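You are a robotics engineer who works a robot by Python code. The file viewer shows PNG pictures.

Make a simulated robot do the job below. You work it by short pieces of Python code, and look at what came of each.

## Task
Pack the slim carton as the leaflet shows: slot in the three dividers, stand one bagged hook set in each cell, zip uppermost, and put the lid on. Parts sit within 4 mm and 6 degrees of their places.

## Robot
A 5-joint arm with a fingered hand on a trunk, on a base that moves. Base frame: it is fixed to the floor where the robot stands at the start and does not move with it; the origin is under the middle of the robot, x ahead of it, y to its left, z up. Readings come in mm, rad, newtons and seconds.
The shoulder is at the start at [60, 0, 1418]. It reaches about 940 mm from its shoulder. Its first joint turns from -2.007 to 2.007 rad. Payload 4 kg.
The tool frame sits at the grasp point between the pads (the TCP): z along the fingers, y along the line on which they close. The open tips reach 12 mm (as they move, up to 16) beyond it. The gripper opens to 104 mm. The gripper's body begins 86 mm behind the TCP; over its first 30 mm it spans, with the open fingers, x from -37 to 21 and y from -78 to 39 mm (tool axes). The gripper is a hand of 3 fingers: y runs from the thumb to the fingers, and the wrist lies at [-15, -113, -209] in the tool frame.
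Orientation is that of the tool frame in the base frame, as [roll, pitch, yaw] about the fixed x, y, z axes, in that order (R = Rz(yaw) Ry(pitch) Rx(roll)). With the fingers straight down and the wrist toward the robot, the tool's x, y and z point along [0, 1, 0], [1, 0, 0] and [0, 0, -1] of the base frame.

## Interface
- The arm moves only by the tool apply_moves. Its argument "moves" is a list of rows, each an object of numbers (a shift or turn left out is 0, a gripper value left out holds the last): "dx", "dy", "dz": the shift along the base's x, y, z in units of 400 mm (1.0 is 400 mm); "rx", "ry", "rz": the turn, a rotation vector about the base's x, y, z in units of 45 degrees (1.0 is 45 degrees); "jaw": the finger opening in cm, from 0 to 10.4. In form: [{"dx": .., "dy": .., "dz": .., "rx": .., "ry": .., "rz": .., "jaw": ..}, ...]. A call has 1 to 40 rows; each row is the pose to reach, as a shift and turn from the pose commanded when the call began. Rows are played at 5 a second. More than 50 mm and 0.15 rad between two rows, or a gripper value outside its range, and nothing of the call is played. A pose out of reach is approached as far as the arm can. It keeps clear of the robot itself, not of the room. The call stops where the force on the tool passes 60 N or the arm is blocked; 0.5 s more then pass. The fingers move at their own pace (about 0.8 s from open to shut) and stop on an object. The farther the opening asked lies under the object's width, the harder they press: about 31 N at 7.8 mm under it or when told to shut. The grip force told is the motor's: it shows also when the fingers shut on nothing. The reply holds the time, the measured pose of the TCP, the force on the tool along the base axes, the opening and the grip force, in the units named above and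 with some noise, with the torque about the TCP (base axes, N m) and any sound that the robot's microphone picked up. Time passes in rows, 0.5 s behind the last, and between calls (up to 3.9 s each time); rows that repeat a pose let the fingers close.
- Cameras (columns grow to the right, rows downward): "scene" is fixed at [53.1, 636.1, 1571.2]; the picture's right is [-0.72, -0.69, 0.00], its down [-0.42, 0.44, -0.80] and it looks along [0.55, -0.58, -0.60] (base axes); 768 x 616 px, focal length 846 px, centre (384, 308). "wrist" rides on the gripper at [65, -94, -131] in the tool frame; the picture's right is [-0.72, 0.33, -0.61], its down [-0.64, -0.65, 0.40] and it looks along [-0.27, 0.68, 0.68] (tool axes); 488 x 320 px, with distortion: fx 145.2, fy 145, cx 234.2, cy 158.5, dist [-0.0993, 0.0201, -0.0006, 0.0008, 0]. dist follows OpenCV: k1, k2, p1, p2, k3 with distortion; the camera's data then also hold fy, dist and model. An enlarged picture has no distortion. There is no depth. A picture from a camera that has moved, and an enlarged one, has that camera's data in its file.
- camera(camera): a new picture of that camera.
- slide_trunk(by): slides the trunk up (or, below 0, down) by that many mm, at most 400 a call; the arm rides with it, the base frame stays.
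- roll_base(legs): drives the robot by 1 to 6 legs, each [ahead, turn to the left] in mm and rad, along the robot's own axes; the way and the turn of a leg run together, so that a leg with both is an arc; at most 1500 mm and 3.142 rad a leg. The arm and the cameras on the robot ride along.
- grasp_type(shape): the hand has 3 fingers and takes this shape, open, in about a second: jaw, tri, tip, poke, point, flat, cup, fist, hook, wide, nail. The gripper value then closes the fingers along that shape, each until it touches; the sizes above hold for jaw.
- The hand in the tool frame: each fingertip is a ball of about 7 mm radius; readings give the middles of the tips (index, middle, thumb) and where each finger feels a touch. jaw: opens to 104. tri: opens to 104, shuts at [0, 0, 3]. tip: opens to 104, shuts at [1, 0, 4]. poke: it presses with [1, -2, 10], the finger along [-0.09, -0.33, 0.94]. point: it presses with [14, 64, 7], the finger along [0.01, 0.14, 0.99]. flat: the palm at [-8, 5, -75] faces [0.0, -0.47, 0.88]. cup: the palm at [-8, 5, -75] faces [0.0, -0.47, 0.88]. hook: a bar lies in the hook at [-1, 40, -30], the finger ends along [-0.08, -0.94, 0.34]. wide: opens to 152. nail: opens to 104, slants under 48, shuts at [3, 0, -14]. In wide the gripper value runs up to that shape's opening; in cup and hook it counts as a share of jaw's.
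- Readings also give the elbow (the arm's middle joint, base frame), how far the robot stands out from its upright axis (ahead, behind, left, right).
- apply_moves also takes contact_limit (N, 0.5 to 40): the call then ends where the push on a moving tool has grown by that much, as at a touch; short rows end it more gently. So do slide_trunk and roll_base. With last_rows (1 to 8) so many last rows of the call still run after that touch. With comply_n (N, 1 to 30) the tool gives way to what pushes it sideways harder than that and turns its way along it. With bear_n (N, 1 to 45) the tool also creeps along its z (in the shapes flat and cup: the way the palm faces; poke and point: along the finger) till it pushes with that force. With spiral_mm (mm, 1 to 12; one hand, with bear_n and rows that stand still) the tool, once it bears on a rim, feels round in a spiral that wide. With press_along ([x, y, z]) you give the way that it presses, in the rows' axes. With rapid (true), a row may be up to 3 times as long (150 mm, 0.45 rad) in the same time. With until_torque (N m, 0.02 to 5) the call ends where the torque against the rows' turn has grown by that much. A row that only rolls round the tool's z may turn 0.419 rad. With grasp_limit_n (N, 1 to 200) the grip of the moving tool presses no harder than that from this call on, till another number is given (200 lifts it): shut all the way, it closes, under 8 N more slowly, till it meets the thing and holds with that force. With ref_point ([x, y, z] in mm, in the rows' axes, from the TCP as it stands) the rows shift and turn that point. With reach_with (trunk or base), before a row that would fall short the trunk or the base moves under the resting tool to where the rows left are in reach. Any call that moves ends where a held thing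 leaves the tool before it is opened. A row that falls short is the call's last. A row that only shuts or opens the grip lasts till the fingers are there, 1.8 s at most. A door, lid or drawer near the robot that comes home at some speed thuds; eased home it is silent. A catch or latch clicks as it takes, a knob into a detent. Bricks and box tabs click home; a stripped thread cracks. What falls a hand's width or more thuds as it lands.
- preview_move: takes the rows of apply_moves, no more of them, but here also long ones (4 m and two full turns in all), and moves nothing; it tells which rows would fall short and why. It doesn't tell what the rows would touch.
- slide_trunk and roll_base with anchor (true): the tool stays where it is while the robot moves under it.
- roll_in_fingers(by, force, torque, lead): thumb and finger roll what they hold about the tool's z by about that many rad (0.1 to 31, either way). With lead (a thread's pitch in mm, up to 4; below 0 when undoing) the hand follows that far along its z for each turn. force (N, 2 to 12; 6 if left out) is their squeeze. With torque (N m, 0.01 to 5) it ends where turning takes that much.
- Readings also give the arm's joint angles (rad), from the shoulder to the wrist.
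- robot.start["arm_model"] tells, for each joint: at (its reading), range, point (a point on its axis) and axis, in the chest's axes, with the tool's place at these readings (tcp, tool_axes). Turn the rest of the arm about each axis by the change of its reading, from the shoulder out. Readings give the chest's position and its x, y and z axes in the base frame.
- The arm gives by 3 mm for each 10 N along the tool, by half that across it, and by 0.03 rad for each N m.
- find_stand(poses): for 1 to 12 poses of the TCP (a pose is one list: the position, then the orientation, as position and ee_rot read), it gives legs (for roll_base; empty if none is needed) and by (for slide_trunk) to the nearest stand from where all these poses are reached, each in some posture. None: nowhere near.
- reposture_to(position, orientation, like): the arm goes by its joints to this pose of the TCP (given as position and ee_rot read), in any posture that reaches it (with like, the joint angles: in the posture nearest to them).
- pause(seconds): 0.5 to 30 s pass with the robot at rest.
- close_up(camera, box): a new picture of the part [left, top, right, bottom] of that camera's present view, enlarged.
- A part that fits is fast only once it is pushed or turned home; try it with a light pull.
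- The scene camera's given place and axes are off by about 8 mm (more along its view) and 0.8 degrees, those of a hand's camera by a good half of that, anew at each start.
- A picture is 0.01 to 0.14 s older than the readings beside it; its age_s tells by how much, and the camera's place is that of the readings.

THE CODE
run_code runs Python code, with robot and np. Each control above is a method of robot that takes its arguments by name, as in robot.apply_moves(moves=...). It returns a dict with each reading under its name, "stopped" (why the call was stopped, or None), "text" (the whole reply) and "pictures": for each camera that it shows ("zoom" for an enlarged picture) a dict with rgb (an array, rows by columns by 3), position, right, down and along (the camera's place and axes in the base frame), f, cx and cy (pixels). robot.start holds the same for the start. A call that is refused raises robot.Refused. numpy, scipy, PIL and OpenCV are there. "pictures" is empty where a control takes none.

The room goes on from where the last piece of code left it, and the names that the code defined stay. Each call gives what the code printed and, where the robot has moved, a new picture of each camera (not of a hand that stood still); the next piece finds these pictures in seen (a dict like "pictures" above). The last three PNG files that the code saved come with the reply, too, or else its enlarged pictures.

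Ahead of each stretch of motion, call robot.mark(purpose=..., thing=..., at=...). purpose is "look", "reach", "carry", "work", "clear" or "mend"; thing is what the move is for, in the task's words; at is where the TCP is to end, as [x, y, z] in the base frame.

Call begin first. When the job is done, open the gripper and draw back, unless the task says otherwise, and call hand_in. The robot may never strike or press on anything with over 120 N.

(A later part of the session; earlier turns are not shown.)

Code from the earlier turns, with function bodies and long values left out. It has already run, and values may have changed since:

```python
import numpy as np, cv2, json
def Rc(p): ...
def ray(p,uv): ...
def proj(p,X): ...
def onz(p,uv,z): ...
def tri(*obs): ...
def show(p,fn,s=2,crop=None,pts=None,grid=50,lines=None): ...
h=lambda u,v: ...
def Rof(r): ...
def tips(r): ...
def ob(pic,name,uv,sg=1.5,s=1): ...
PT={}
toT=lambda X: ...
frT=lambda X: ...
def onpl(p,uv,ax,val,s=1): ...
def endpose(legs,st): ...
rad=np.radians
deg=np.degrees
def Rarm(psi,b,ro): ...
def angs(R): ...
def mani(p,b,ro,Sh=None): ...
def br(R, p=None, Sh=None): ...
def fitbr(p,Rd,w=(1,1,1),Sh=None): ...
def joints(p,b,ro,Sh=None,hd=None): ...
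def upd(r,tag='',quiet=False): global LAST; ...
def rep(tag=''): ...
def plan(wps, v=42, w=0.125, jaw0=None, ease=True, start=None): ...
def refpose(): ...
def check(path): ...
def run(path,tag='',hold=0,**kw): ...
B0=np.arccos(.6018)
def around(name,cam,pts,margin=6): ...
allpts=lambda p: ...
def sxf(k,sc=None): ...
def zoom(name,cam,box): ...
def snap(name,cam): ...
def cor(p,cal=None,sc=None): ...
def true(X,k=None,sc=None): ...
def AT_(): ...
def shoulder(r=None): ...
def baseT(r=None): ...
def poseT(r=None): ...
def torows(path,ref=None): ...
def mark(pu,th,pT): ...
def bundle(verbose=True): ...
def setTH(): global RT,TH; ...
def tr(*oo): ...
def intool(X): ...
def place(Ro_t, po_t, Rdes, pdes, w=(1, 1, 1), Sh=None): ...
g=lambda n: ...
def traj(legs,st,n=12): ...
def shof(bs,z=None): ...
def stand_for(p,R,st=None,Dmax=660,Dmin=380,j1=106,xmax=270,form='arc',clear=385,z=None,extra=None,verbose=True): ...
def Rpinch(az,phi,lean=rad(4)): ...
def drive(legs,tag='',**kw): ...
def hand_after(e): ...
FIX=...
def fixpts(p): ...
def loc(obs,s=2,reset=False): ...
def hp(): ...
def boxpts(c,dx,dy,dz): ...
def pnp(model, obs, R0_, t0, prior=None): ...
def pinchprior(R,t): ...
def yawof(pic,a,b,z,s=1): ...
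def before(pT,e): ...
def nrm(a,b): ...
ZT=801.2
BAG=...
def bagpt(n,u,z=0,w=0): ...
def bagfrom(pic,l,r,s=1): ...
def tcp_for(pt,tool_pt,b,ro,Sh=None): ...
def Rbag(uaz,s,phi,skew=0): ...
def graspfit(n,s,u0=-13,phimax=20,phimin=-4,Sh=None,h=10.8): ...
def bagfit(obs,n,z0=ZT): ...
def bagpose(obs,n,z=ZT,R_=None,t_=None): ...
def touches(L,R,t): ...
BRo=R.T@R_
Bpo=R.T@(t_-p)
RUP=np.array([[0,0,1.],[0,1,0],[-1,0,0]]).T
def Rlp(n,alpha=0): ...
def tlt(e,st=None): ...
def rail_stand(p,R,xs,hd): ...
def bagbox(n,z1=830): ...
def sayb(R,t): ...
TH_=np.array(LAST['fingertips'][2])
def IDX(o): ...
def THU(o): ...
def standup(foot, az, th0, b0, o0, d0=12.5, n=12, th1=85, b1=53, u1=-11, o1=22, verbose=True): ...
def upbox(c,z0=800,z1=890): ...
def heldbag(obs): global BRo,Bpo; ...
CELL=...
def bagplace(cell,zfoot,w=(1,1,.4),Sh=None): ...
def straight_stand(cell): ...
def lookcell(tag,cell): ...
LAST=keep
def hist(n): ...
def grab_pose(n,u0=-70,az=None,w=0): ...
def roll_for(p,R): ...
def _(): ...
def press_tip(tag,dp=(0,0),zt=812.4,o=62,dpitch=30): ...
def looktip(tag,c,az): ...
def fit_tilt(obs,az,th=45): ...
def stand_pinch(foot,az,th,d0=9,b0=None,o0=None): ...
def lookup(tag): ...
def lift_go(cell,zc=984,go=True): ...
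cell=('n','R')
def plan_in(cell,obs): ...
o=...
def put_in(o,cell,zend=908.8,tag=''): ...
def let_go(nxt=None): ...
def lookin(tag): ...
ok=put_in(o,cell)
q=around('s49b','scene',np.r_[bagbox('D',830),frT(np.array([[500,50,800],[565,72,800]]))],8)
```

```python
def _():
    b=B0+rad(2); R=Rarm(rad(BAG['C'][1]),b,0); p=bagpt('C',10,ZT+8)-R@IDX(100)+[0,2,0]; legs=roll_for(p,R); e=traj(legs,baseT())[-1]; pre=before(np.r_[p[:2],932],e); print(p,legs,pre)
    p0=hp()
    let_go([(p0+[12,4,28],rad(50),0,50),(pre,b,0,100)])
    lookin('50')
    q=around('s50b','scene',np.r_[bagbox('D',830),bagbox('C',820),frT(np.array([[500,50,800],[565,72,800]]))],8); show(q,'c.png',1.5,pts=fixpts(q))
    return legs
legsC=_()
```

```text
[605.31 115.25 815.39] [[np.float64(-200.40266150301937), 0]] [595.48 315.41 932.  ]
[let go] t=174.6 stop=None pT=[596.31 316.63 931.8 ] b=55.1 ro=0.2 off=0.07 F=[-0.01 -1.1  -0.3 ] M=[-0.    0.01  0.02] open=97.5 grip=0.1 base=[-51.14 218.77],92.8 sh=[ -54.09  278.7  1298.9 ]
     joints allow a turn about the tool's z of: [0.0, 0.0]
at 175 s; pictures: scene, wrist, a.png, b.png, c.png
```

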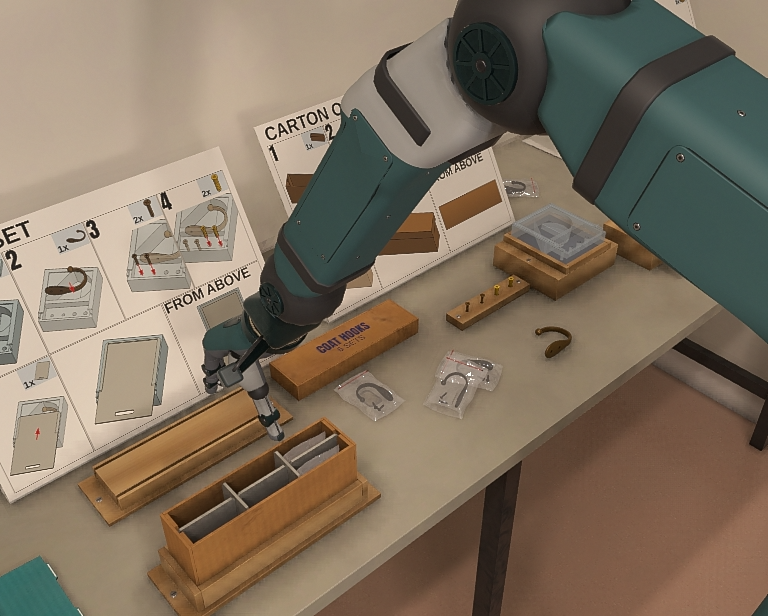

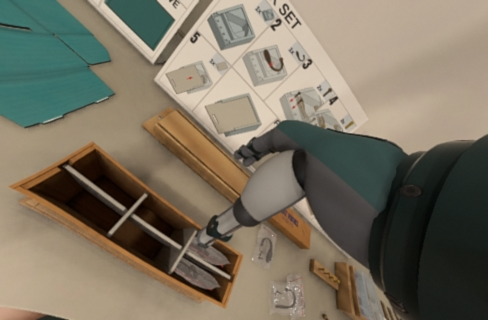

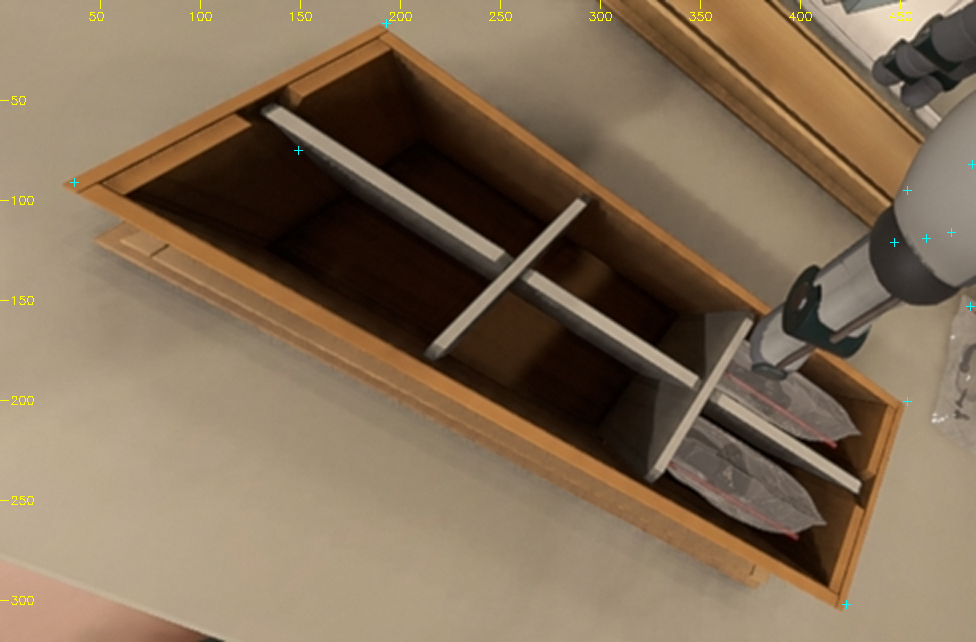

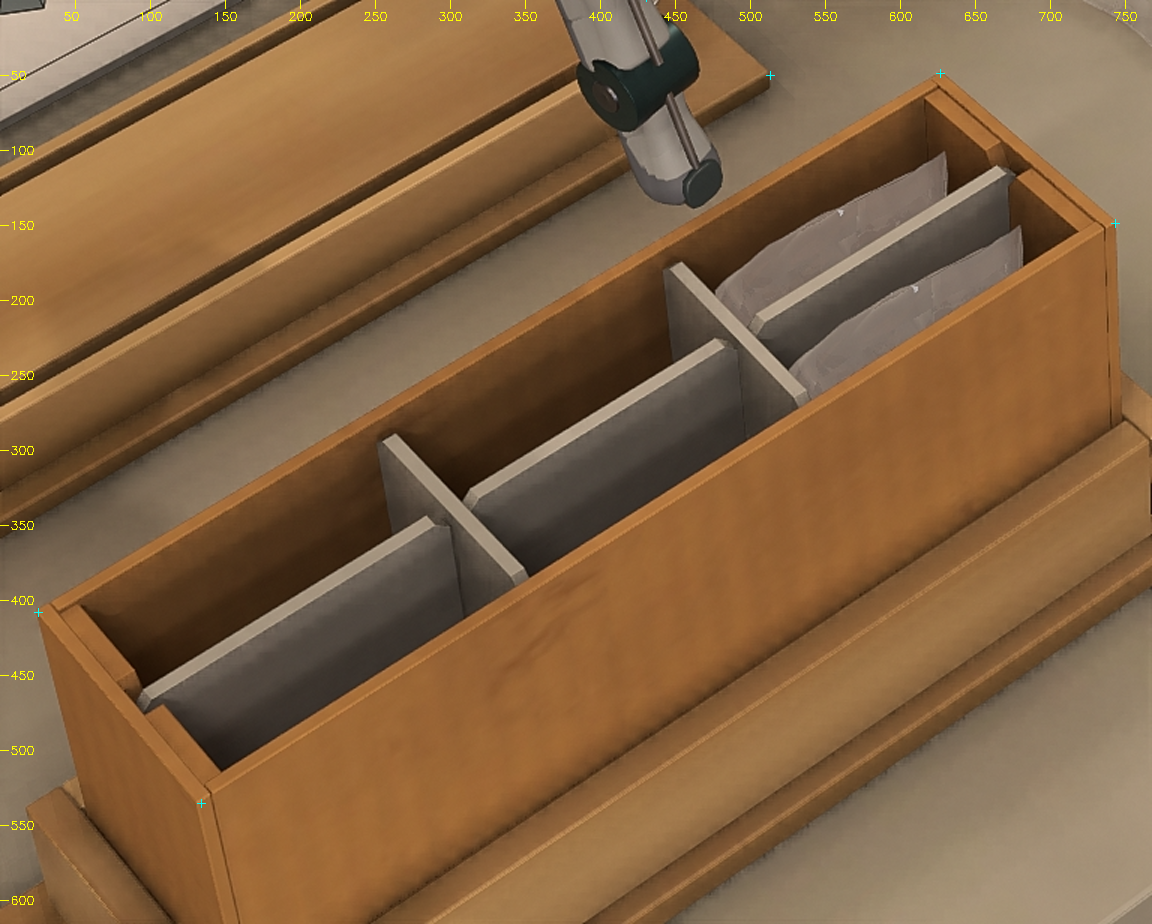

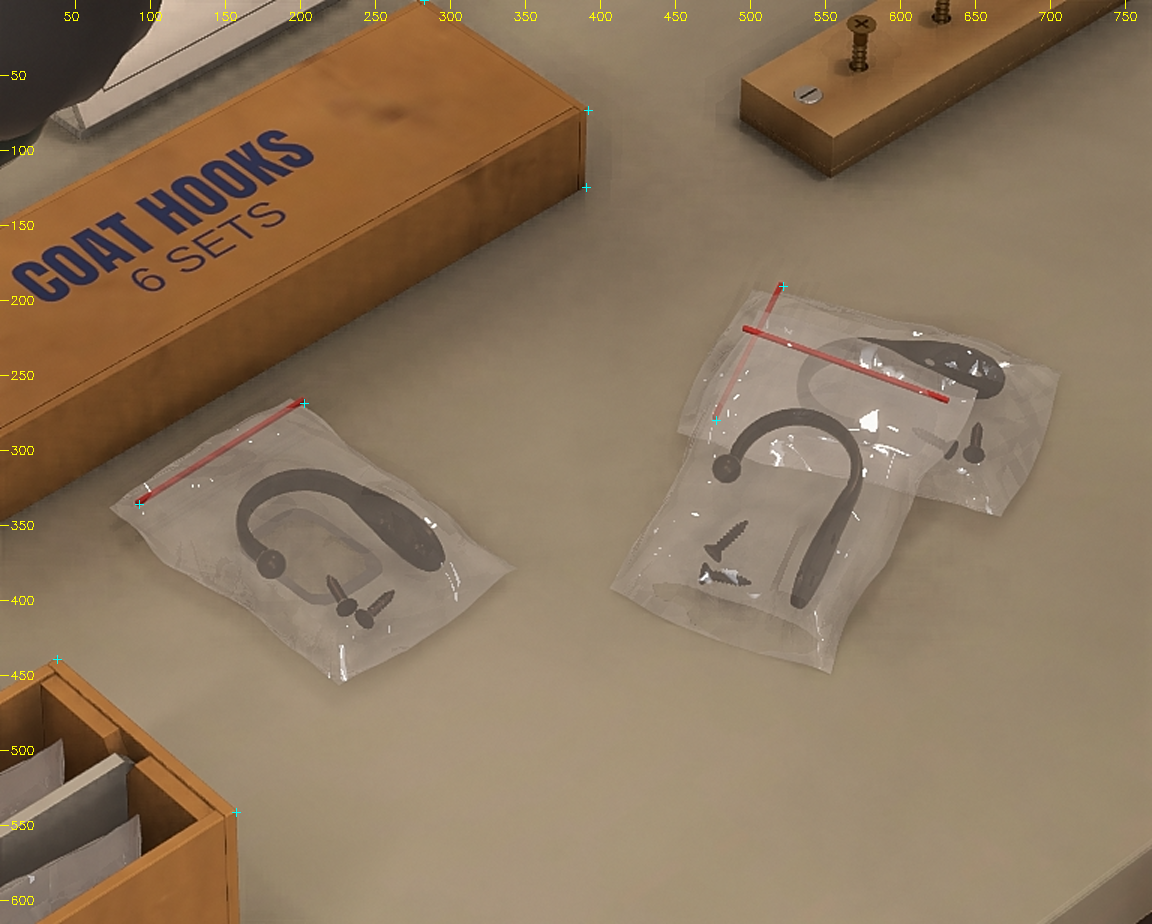

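```python
def _():
    q=around('w50f','wrist',np.r_[bagbox('D',830),frT(np.array([[500,50,800],[565,72,800]]))],4); show(q,'c.png',2,pts=fixpts(q))
    mark('reach','bagged hook set',np.array([605.3,115.2,813]))
    drive(legsC,'stand C')
    q=around('w51','wrist',[PT[n] for n in ('cNR','cFR','cNRb','lNL','lNLb','rNR','scrRR','zCl','zCr','lFL')]+list(frT(np.array([[505,50,800],[565,72,800]]))),4); show(q,'a.png',2,pts=fixpts(q))
    q=around('w51f','wrist',np.r_[bagbox('D',830),frT(np.array([[500,50,800],[565,72,800]]))],4); show(q,'b.png',2,pts=fixpts(q))
_()
```

```text
[stand C] t=176.5 stop=None pT=[606.79 108.89 932.  ] b=55.1 ro=0.2 off=-0.10 F=[ 0.21 -0.08 -0.1 ] M=[ 0.01  0.   -0.03] open=97.5 grip=0.1 base=[-40.01  11.59],92.7 sh=[ -42.84   71.52 1298.33]
at 177 s; pictures: scene, wrist, c.png, a.png, b.png
```

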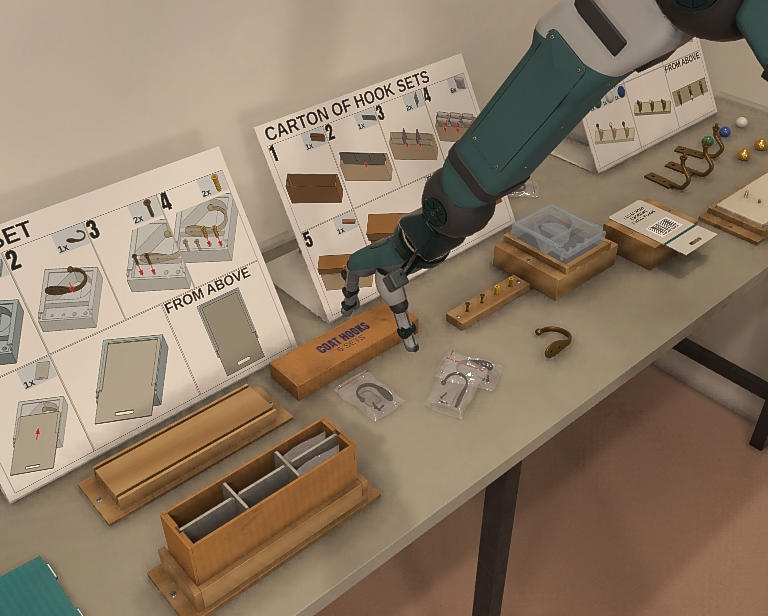

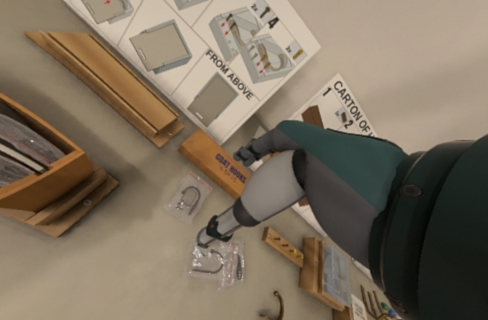

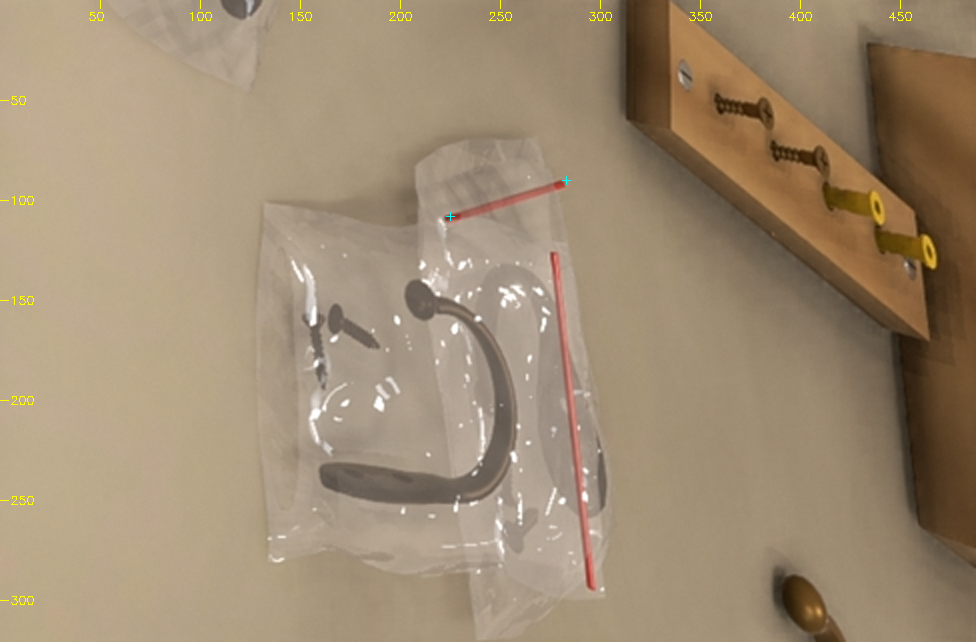

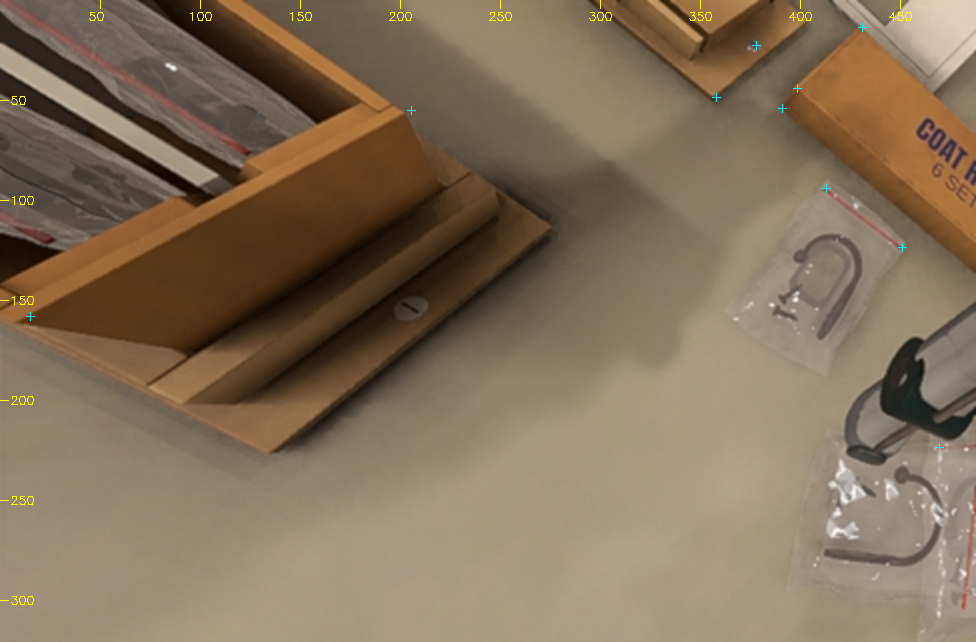

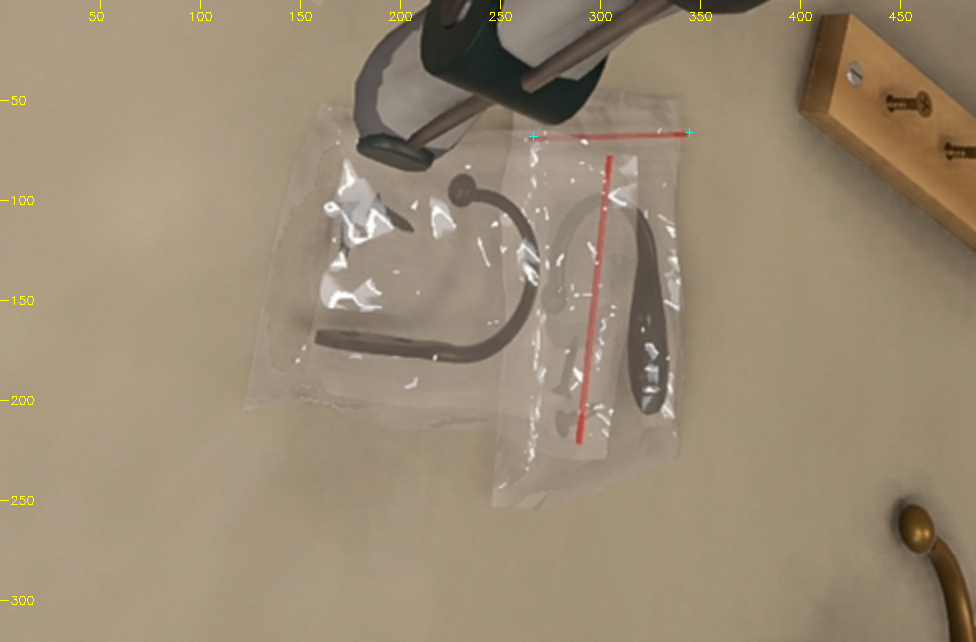

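```python
loc({'w51':dict(cFR=(404,110),cNR=(18,322),rNR=(714,98),scrRR=(752,47),lNLb=(781,108),lNL=(797,90),lFL=(862,27),zCl=(826,192),zCr=(901,248))})
def _():
    bagfrom('w51',(826,192),(901,248),2)
    b=B0+rad(2); p=tcp_for(bagpt('C',9.5,ZT+8,2),IDX(98),b,0); print(p,deg(mani(p,b,0)[1]))
    path=plan([(np.r_[p[:2],885],b,0,100),(np.r_[p[:2],838],b,0,100)],v=35)
    mark('reach','bagged hook set',p)
    run(path,'above C')
    q=around('w52','wrist',bagbox('C',830),16); show(q,'a.png',2,pts=np.r_[fixpts(q),proj(cor(q),true(tips(LAST)))])
    q=around('s52','scene',bagbox('C',850),22); show(q,'b.png',1.5,pts=np.r_[fixpts(q),proj(cor(q),true(tips(LAST)))])
    print(toT(true(tips(LAST))))
_()
```

```text
loc cost 6.2 tcp moved by [1.64 0.29 0.  ] dyaw 0.18 +- 0.18 [('cFR', [0.6, 0.8]), ('cNR', [-0.2, -0.2]), ('rNR', [0.1, 0.0]), ('scrRR', [1.5, -1.1]), ('lNLb', [-0.4, 0.8]), ('lNL', [-0.5, -0.8]), ('lFL', [-0.7, 0.6]), ('zCl', [-0.9, -1.2]), ('zCr', [-0.3, 0.7])]
zip (array([652.3 , 114.07]), np.float64(2.8076629692699515)) len 51.7
[605.77 114.55 815.35] 2.6321205887896166
[above C] t=177.9 stop=None pT=[605.44 115.94 836.9 ] b=55.0 ro=0.1 off=-0.00 F=[-0.03  0.4   0.1 ] M=[-0.01 -0.    0.  ] open=97.5 grip=0.1 base=[-38.67  11.07],92.9 sh=[ -41.7    70.99 1299.  ]
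     joints allow a turn about the tool's z of: [0.0, 0.0]
[[657.   124.56 830.06]
 [662.69 107.29 830.66]
 [546.54 113.72 836.9 ]]
at 178 s; pictures: scene, wrist, a.png, b.png
```

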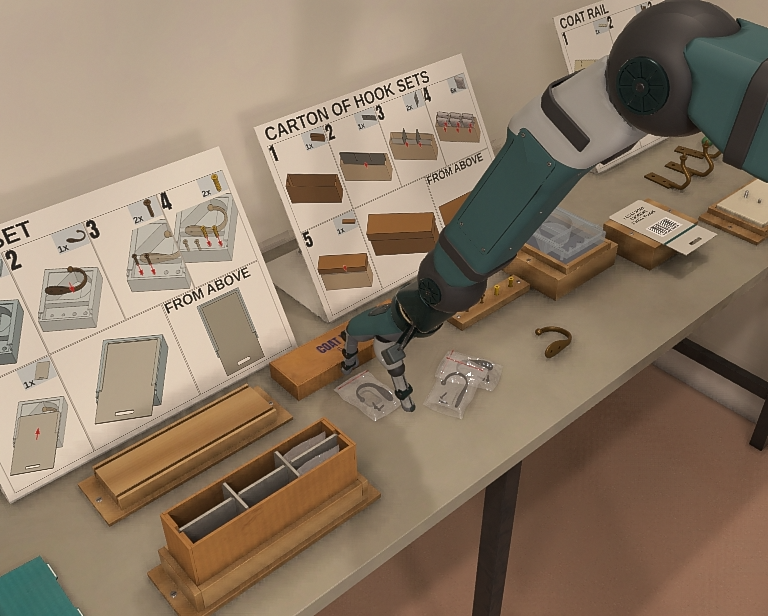

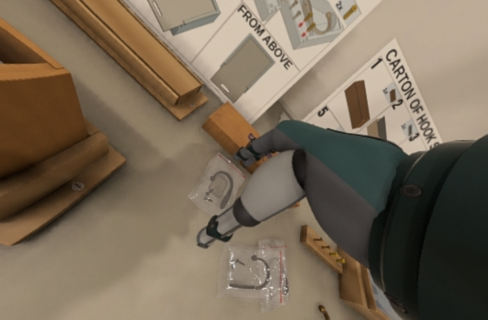

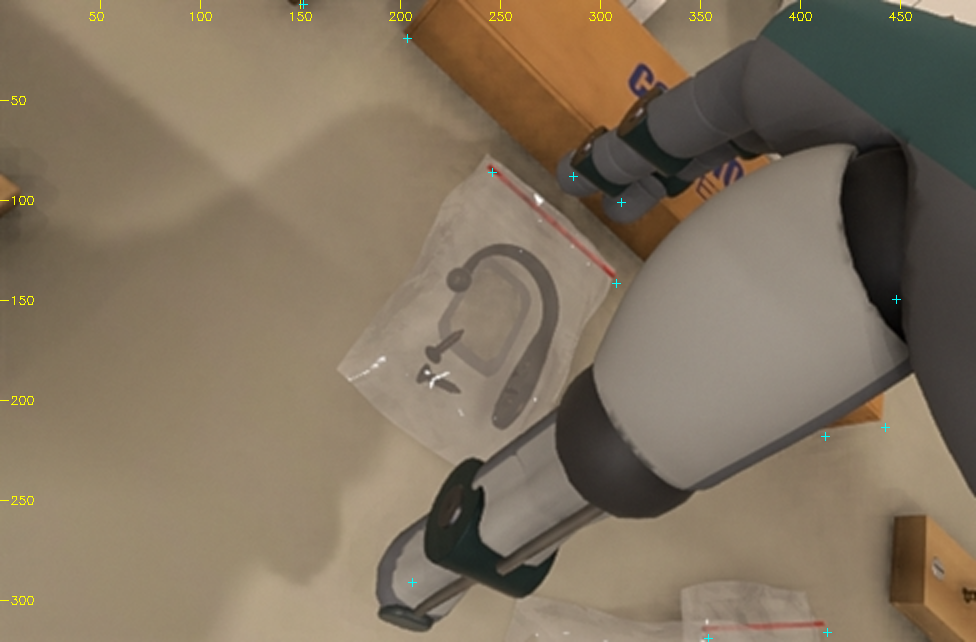

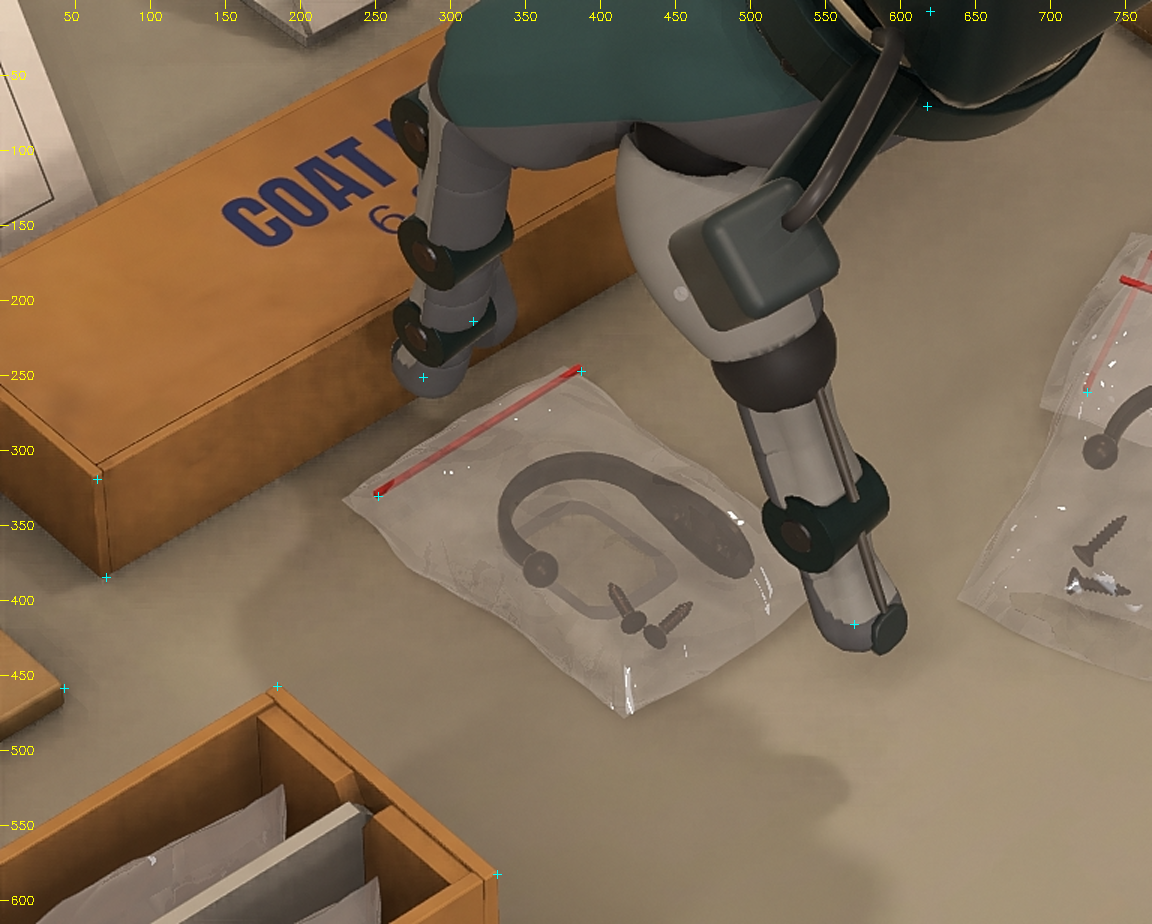

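```python
def _():
    p0,Rr=refpose(); b=B0+rad(2); p=np.r_[p0[:2]+[3.5,0],814.6]
    mark('reach','bagged hook set',p)
    run(plan([(np.r_[p[:2],828],b,0,100),(p,b,0,100)],v=5,ease=False),'press C',contact_limit=3)
    q=around('w53','wrist',bagbox('C',830),16); show(q,'a.png',2,pts=np.r_[fixpts(q),proj(cor(q),true(tips(LAST)))])
    q=around('s53','scene',bagbox('C',850),22); show(q,'b.png',1.5,pts=np.r_[fixpts(q),proj(cor(q),true(tips(LAST)))])
    print(toT(true(tips(LAST))))
_()
```

```text
[press C] t=179.3 stop=None pT=[607.96 114.65 815.3 ] b=55.0 ro=-0.0 off=0.08 F=[-0.03  0.4  -0.1 ] M=[-0.04 -0.01  0.03] open=96.7 grip=0.2 base=[-38.57  11.07],92.9 sh=[ -41.6   71.  1298.9]
     joints allow a turn about the tool's z of: [0.0, 0.0]
[[665.08 123.41 810.26]
 [665.21 106.   809.06]
 [549.06 112.43 815.3 ]]
at 179 s; pictures: scene, wrist, a.png, b.png
```

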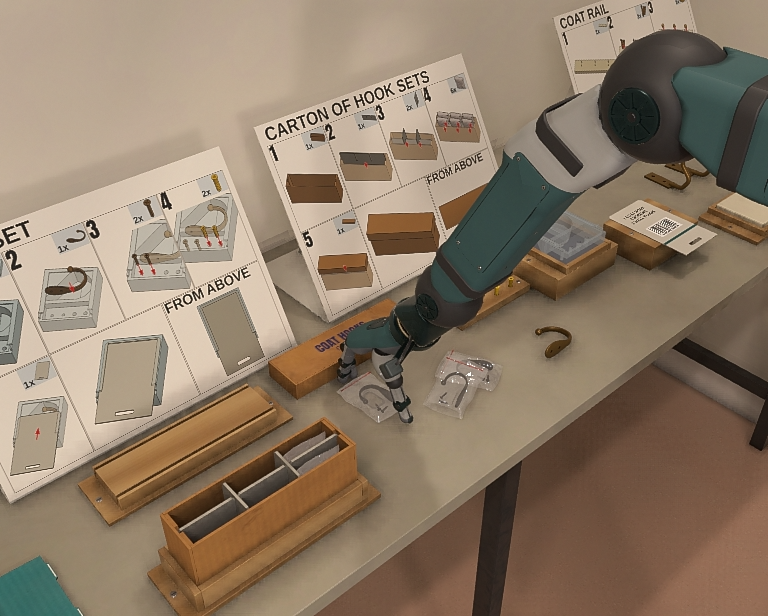

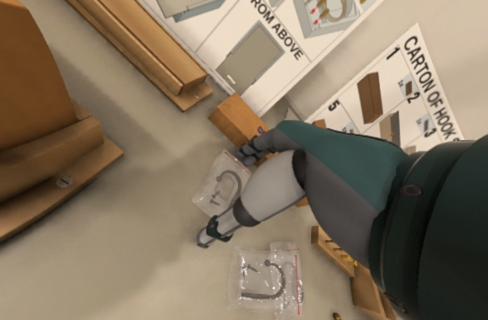

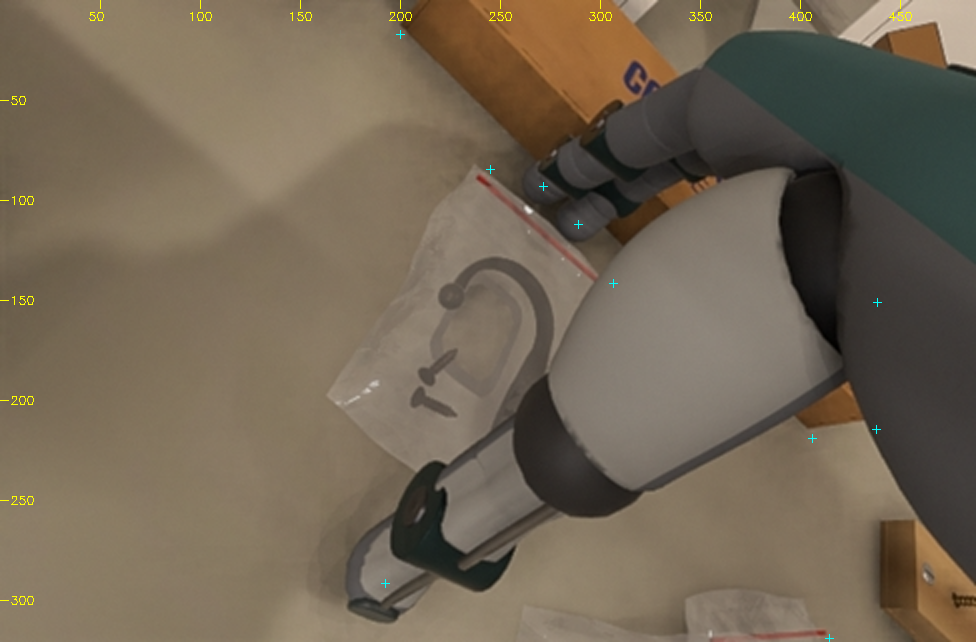

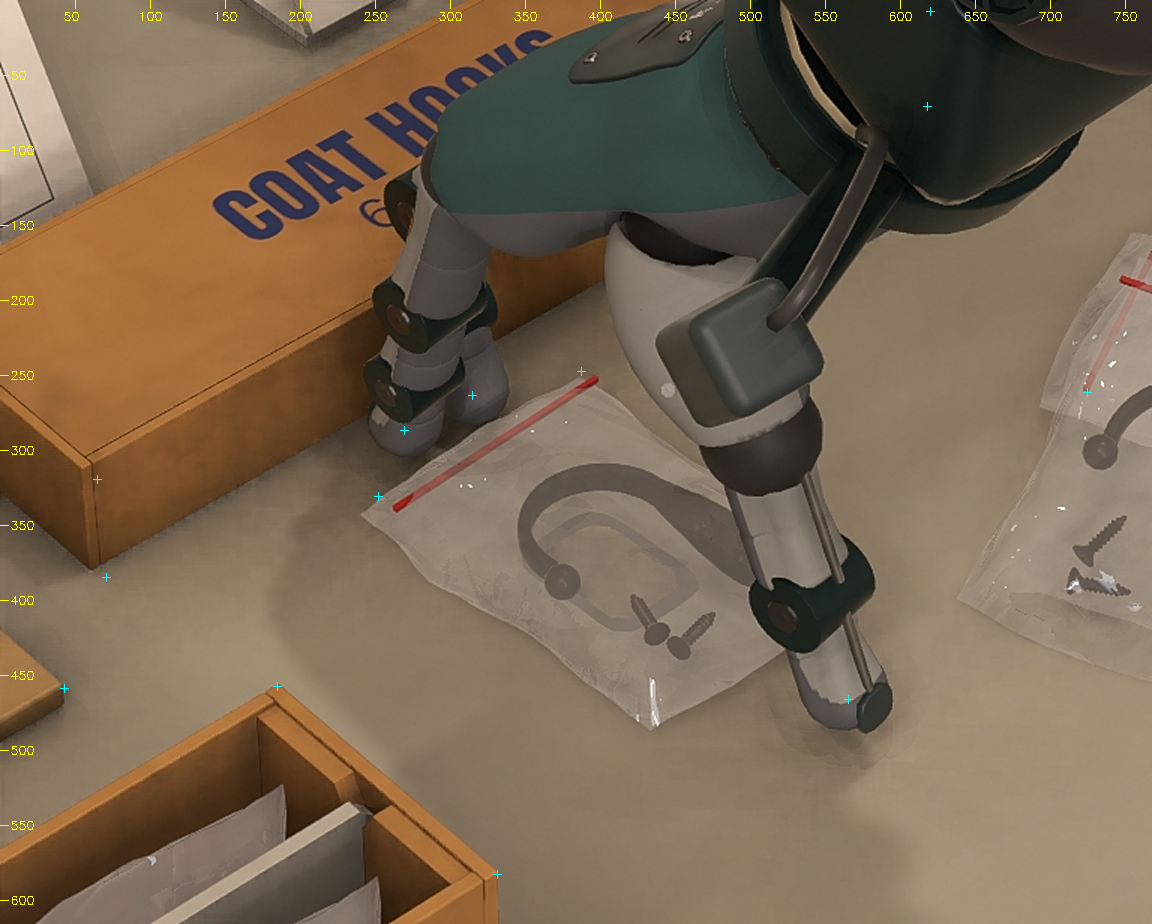

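```python
def close_tip(tag,pre=(88,78),o=62,dpitch=30,dz=-.8,dx=0):
    p0,Rr=refpose(); b0,ro0,_=br(Rr,p0); p0=p0+[0,0,dz]+dx*Rr[:,1]*[1,1,0]; c=p0+Rr@TH_; print('thumb',c)
    path=[(p0,Rr,float(j),b0,ro0) for j in list(pre)+[o]*3]
    for s in np.linspace(0,1,9)[1:]:
        bb=b0-rad(dpitch)*s; q=tcp_for(c,TH_,bb,0); path.append((q,mani(q,bb,0)[0],float(o),bb,0.))
    check(path)
    mark('work','bagged hook set',path[-1][0])
    run(path,'tip '+tag,contact_limit=12,grasp_limit_n=3)
    return c
THC=close_tip('C'); looktip('54',THC,rad(2.6))
```

```text
thumb [561.16 112.28 813.67]
rows 13 jmin [ 1.58  1.37  1.24 -0.94 -0.  ] jmax [ 1.58  1.43  1.52 -0.11  0.  ]
   preview: every row is in reach
fingertips at the last pose, as now bent (base frame): [[663.0, 67.0, 862.0], [662.0, 50.0, 861.0], [560.0, 65.0, 809.0]]
[tip C] t=192.6 stop=None pT=[601.99 114.04 838.  ] b=24.9 ro=-0.1 off=0.12 F=[ 1.42 -0.18  0.5 ] M=[-0.01  0.01  0.02] open=62.7 grip=0.0 base=[-38.67  11.07],92.9 sh=[ -41.7    70.99 1298.9 ]
     joints allow a turn about the tool's z of: [0.0, 0.0]
at 193 s; pictures: scene, wrist, a.png, b.png
```

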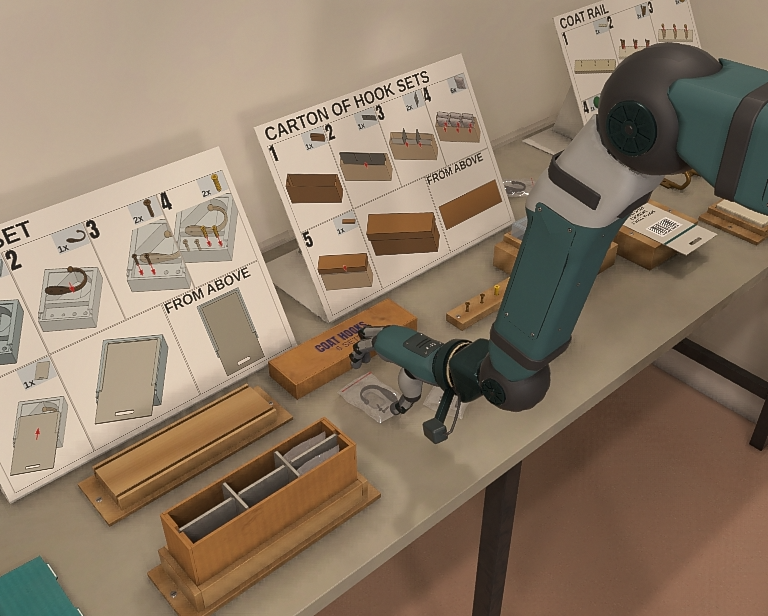

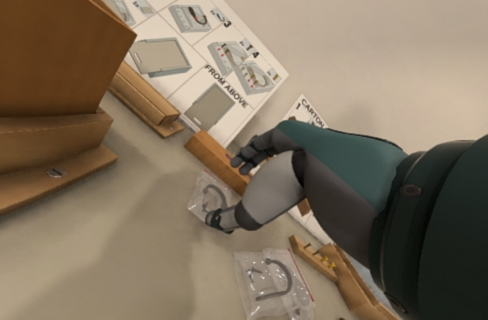

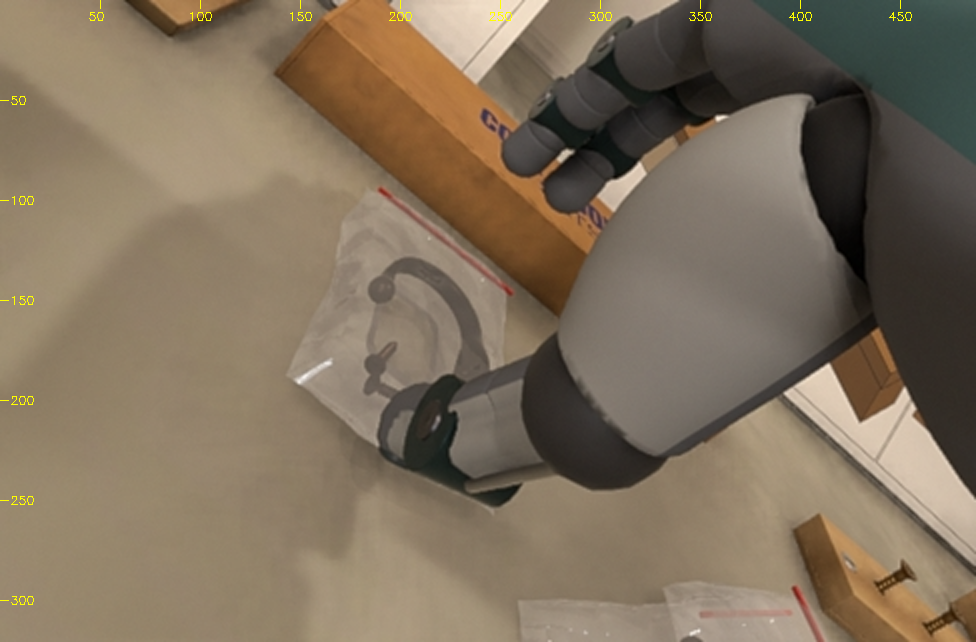

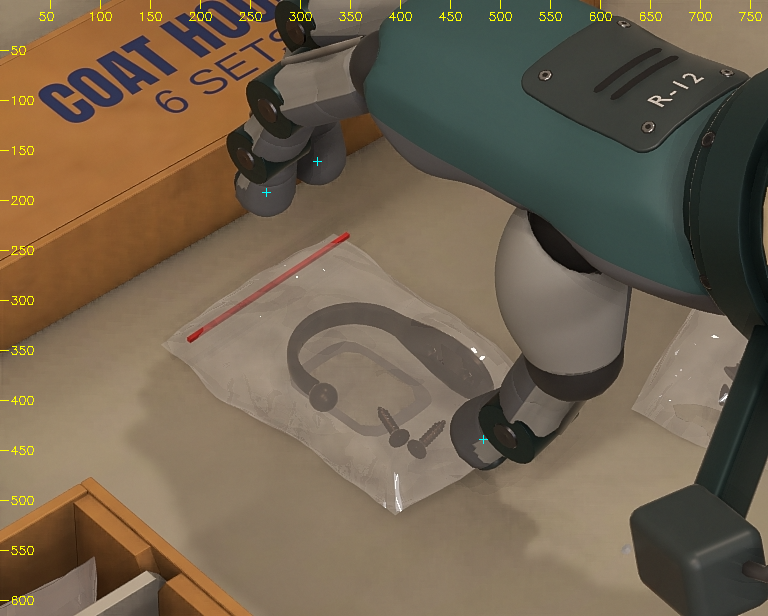

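```python
print(LAST['text'])
print(bagfrom('s54',(189,340),(349,235),1)); print(bagfrom('w54',(379,189),(513,294),2))
print(bagfrom('s53',(395,509),(597,379),1.5))
print(toT(true(tips(LAST))))
for uv in [(395,514),(163,345),(333,234)]: print(onpl('s54',uv,2,804.6,1))
print(onpl('s53',(92,459),2,827.3,1.5),onpl('s52',(102,470),2,827.3,1.5),g('lNL'))
def _():
    q=around('s55','scene',[PT[n] for n in ('lNL','lNR','lFL','lFR','lNLb','lNRb')],10); show(q,'a.png',1.5,pts=fixpts(q))
_()
```

```text
time: 192.6
position: [610.4, 62.1, 838.0]
ee_rot: [2.651, 0.001, 1.531]
force: [1.4, -0.3, 0.5]
wrist_torque: [-0.01, 0.01, 0.02]
opening: 62.7
finger_force: 0.0
shape: jaw
fingertips: [[5.0, 39.2, 3.8], [-11.5, 39.2, 4.1], [0.9, -38.7, 3.0]]
joint angles: [1.578, 1.428, 0.0, 1.517, 0.0, -0.939, -0.002]
elbow: [309.9, 59.1, 1308.5]
joints allow a turn about the tool's z of: [0.0, 0.0]
trunk travel left (down, up): [-812.0, 178.0]
robot x, y, heading: [-34.4, 13.5, 1.533]
stands out: [286.0, 286.0, 326.0, 697.0]
chest position: [-36.7, 14.1, 1298.9]
chest axes: [[0.0348, 0.9994, 0.0], [-0.9994, 0.0348, 0.0001], [0.0001, 0.0, 1.0]]
zip (array([645.73, 114.01]), np.float64(3.3786459841232457)) len 53.9
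(array([645.73, 114.01]), np.float64(3.3786459841232457))
zip (array([645.7 , 114.76]), np.float64(4.263437813912963)) len 54.2
(array([645.7 , 114.76]), np.float64(4.263437813912963))
zip (array([647.04, 114.5 ]), np.float64(2.84253412063474)) len 53.7
(array([647.04, 114.5 ]), np.float64(2.84253412063474))
[[638.09 120.71 853.11]
 [638.98 104.23 852.86]
 [569.26 113.43 817.12]]
[573.64 136.78 804.6 ]
[654.49 140.94 804.6 ]
[657.82  83.45 804.6 ]
[682.96 184.88 827.3 ] [679.21 185.32 827.3 ] [678.16 187.38 827.28]
at 193 s; pictures: a.png
```

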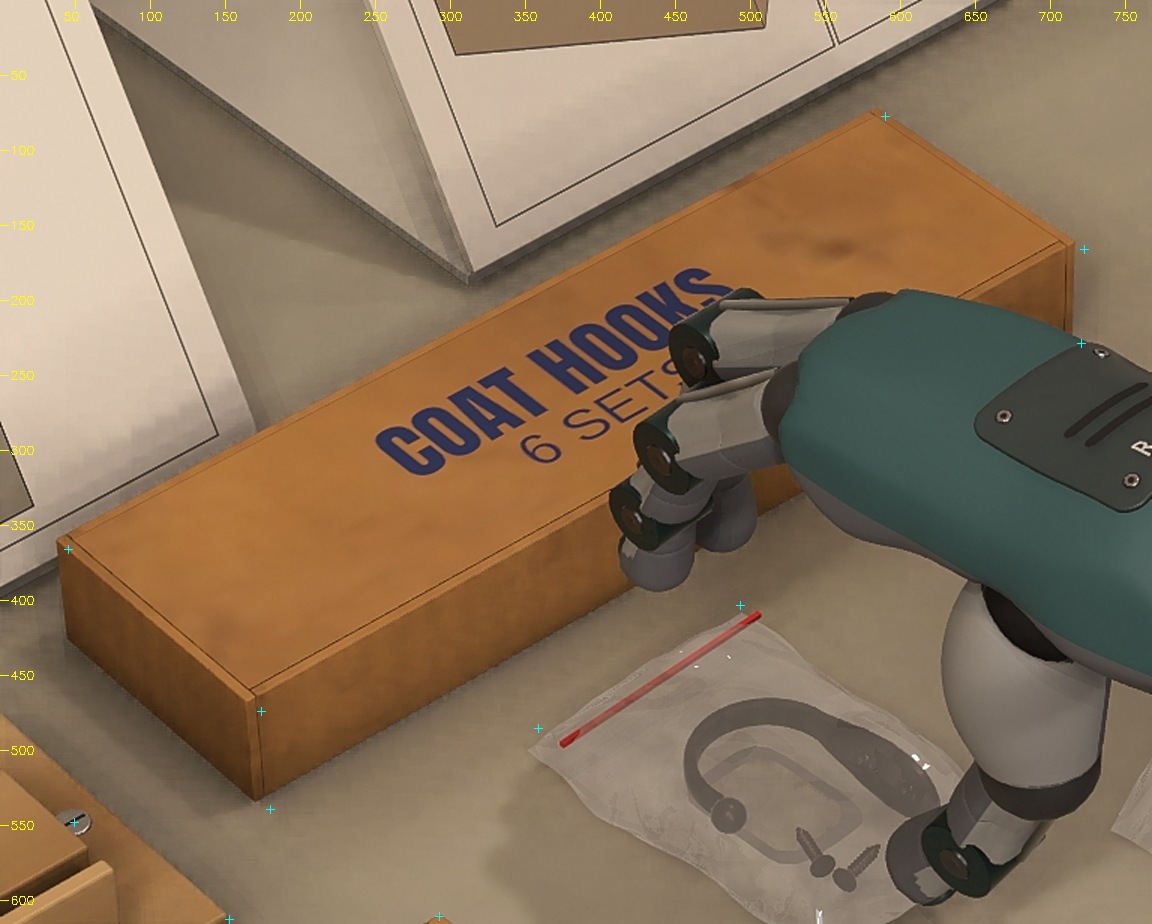

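```python
BAG['C']=(np.array([645.7,114.3]),3.6)
for n in ('lNL','lNR','lFL','lFR','lNLb','lNRb','zCl','zCr'):
    if n in FIX and isinstance(FIX,list): FIX.remove(n)
def _():
    b=B0+rad(1.5); p=tcp_for(bagpt('C',15.5,810.6,2),IDX(84),b,0); print(p,p+mani(p,b,0)[0]@THU(84))
    p0=hp(); bm=rad(42); pm=tcp_for(np.array([559,112.5,819]),THU(84),bm,0)
    path=plan([(pm,bm,0,86),(p,b,0,86)],v=12,w=.07)
    for q in path: print((q[0]+q[1]@IDX(q[2])).round(0),(q[0]+q[1]@THU(q[2])).round(0),round(q[2]))
    mark('mend','bagged hook set',p)
    run(path,'again C',grasp_limit_n=5)
    print(toT(true(tips(LAST))))
    if not LAST['stopped'] and 'touch' not in LAST['text']:
        p0,Rr=refpose(); b0,ro0,_=br(Rr,p0)
        mark('work','bagged hook set',p0)
        run([(p0,Rr,62.,b0,ro0)],'close C',grasp_limit_n=3); print(toT(true(tips(LAST))))
    q=around('s56','scene',bagbox('C',850),22); show(q,'b.png',1.5,pts=np.r_[fixpts(q),proj(cor(q),true(tips(LAST)))])
_()
```

```text
[612.22 115.1  816.08] [562.21 112.88 814.39]
[640. 116. 851.] [568. 113. 817.] 65
[644. 116. 849.] [565. 113. 818.] 70
[649. 116. 846.] [562. 112. 818.] 76
[653. 117. 841.] [560. 112. 818.] 81
[657. 117. 836.] [558. 112. 819.] 86
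[659. 117. 829.] [559. 113. 819.] 86
[661. 117. 821.] [560. 113. 817.] 86
[662. 117. 814.] [561. 113. 815.] 86
[662. 117. 811.] [561. 113. 814.] 86
[again C] t=194.9 stop=None pT=[612.95 116.18 816.6 ] b=54.7 ro=-0.0 off=0.17 F=[ 0.66  0.56 -0.1 ] M=[ 0.02 -0.01  0.02] open=86.5 grip=0.1 base=[-38.66  10.97],92.9 sh=[ -41.69   70.89 1298.91]
     joints allow a turn about the tool's z of: [0.0, 0.0]
[[662.03 124.94 810.65]
 [663.38 107.58 811.3 ]
 [562.07 113.47 815.61]]
[close C] t=195.8 stop=None pT=[612.39 115.64 816.2 ] b=54.6 ro=-0.1 off=0.21 F=[ 1.21 -0.1   1.7 ] M=[ 0.   -0.01  0.  ] open=70.0 grip=2.8 base=[-38.87  11.05],92.9 sh=[ -41.9    70.97 1299.  ]
     mean force: [0.15, 0.07, 1.05] | touch: [[6.1, 38.0, 8.3], [-11.0, 37.4, 8.1], [0.3, -39.0, 7.1]] | joints allow a turn about the tool's z of: [0.0, 0.0]
[[653.42 123.8  810.97]
 [654.12 106.72 810.54]
 [569.76 113.71 814.08]]
at 196 s; pictures: scene, wrist, b.png
```

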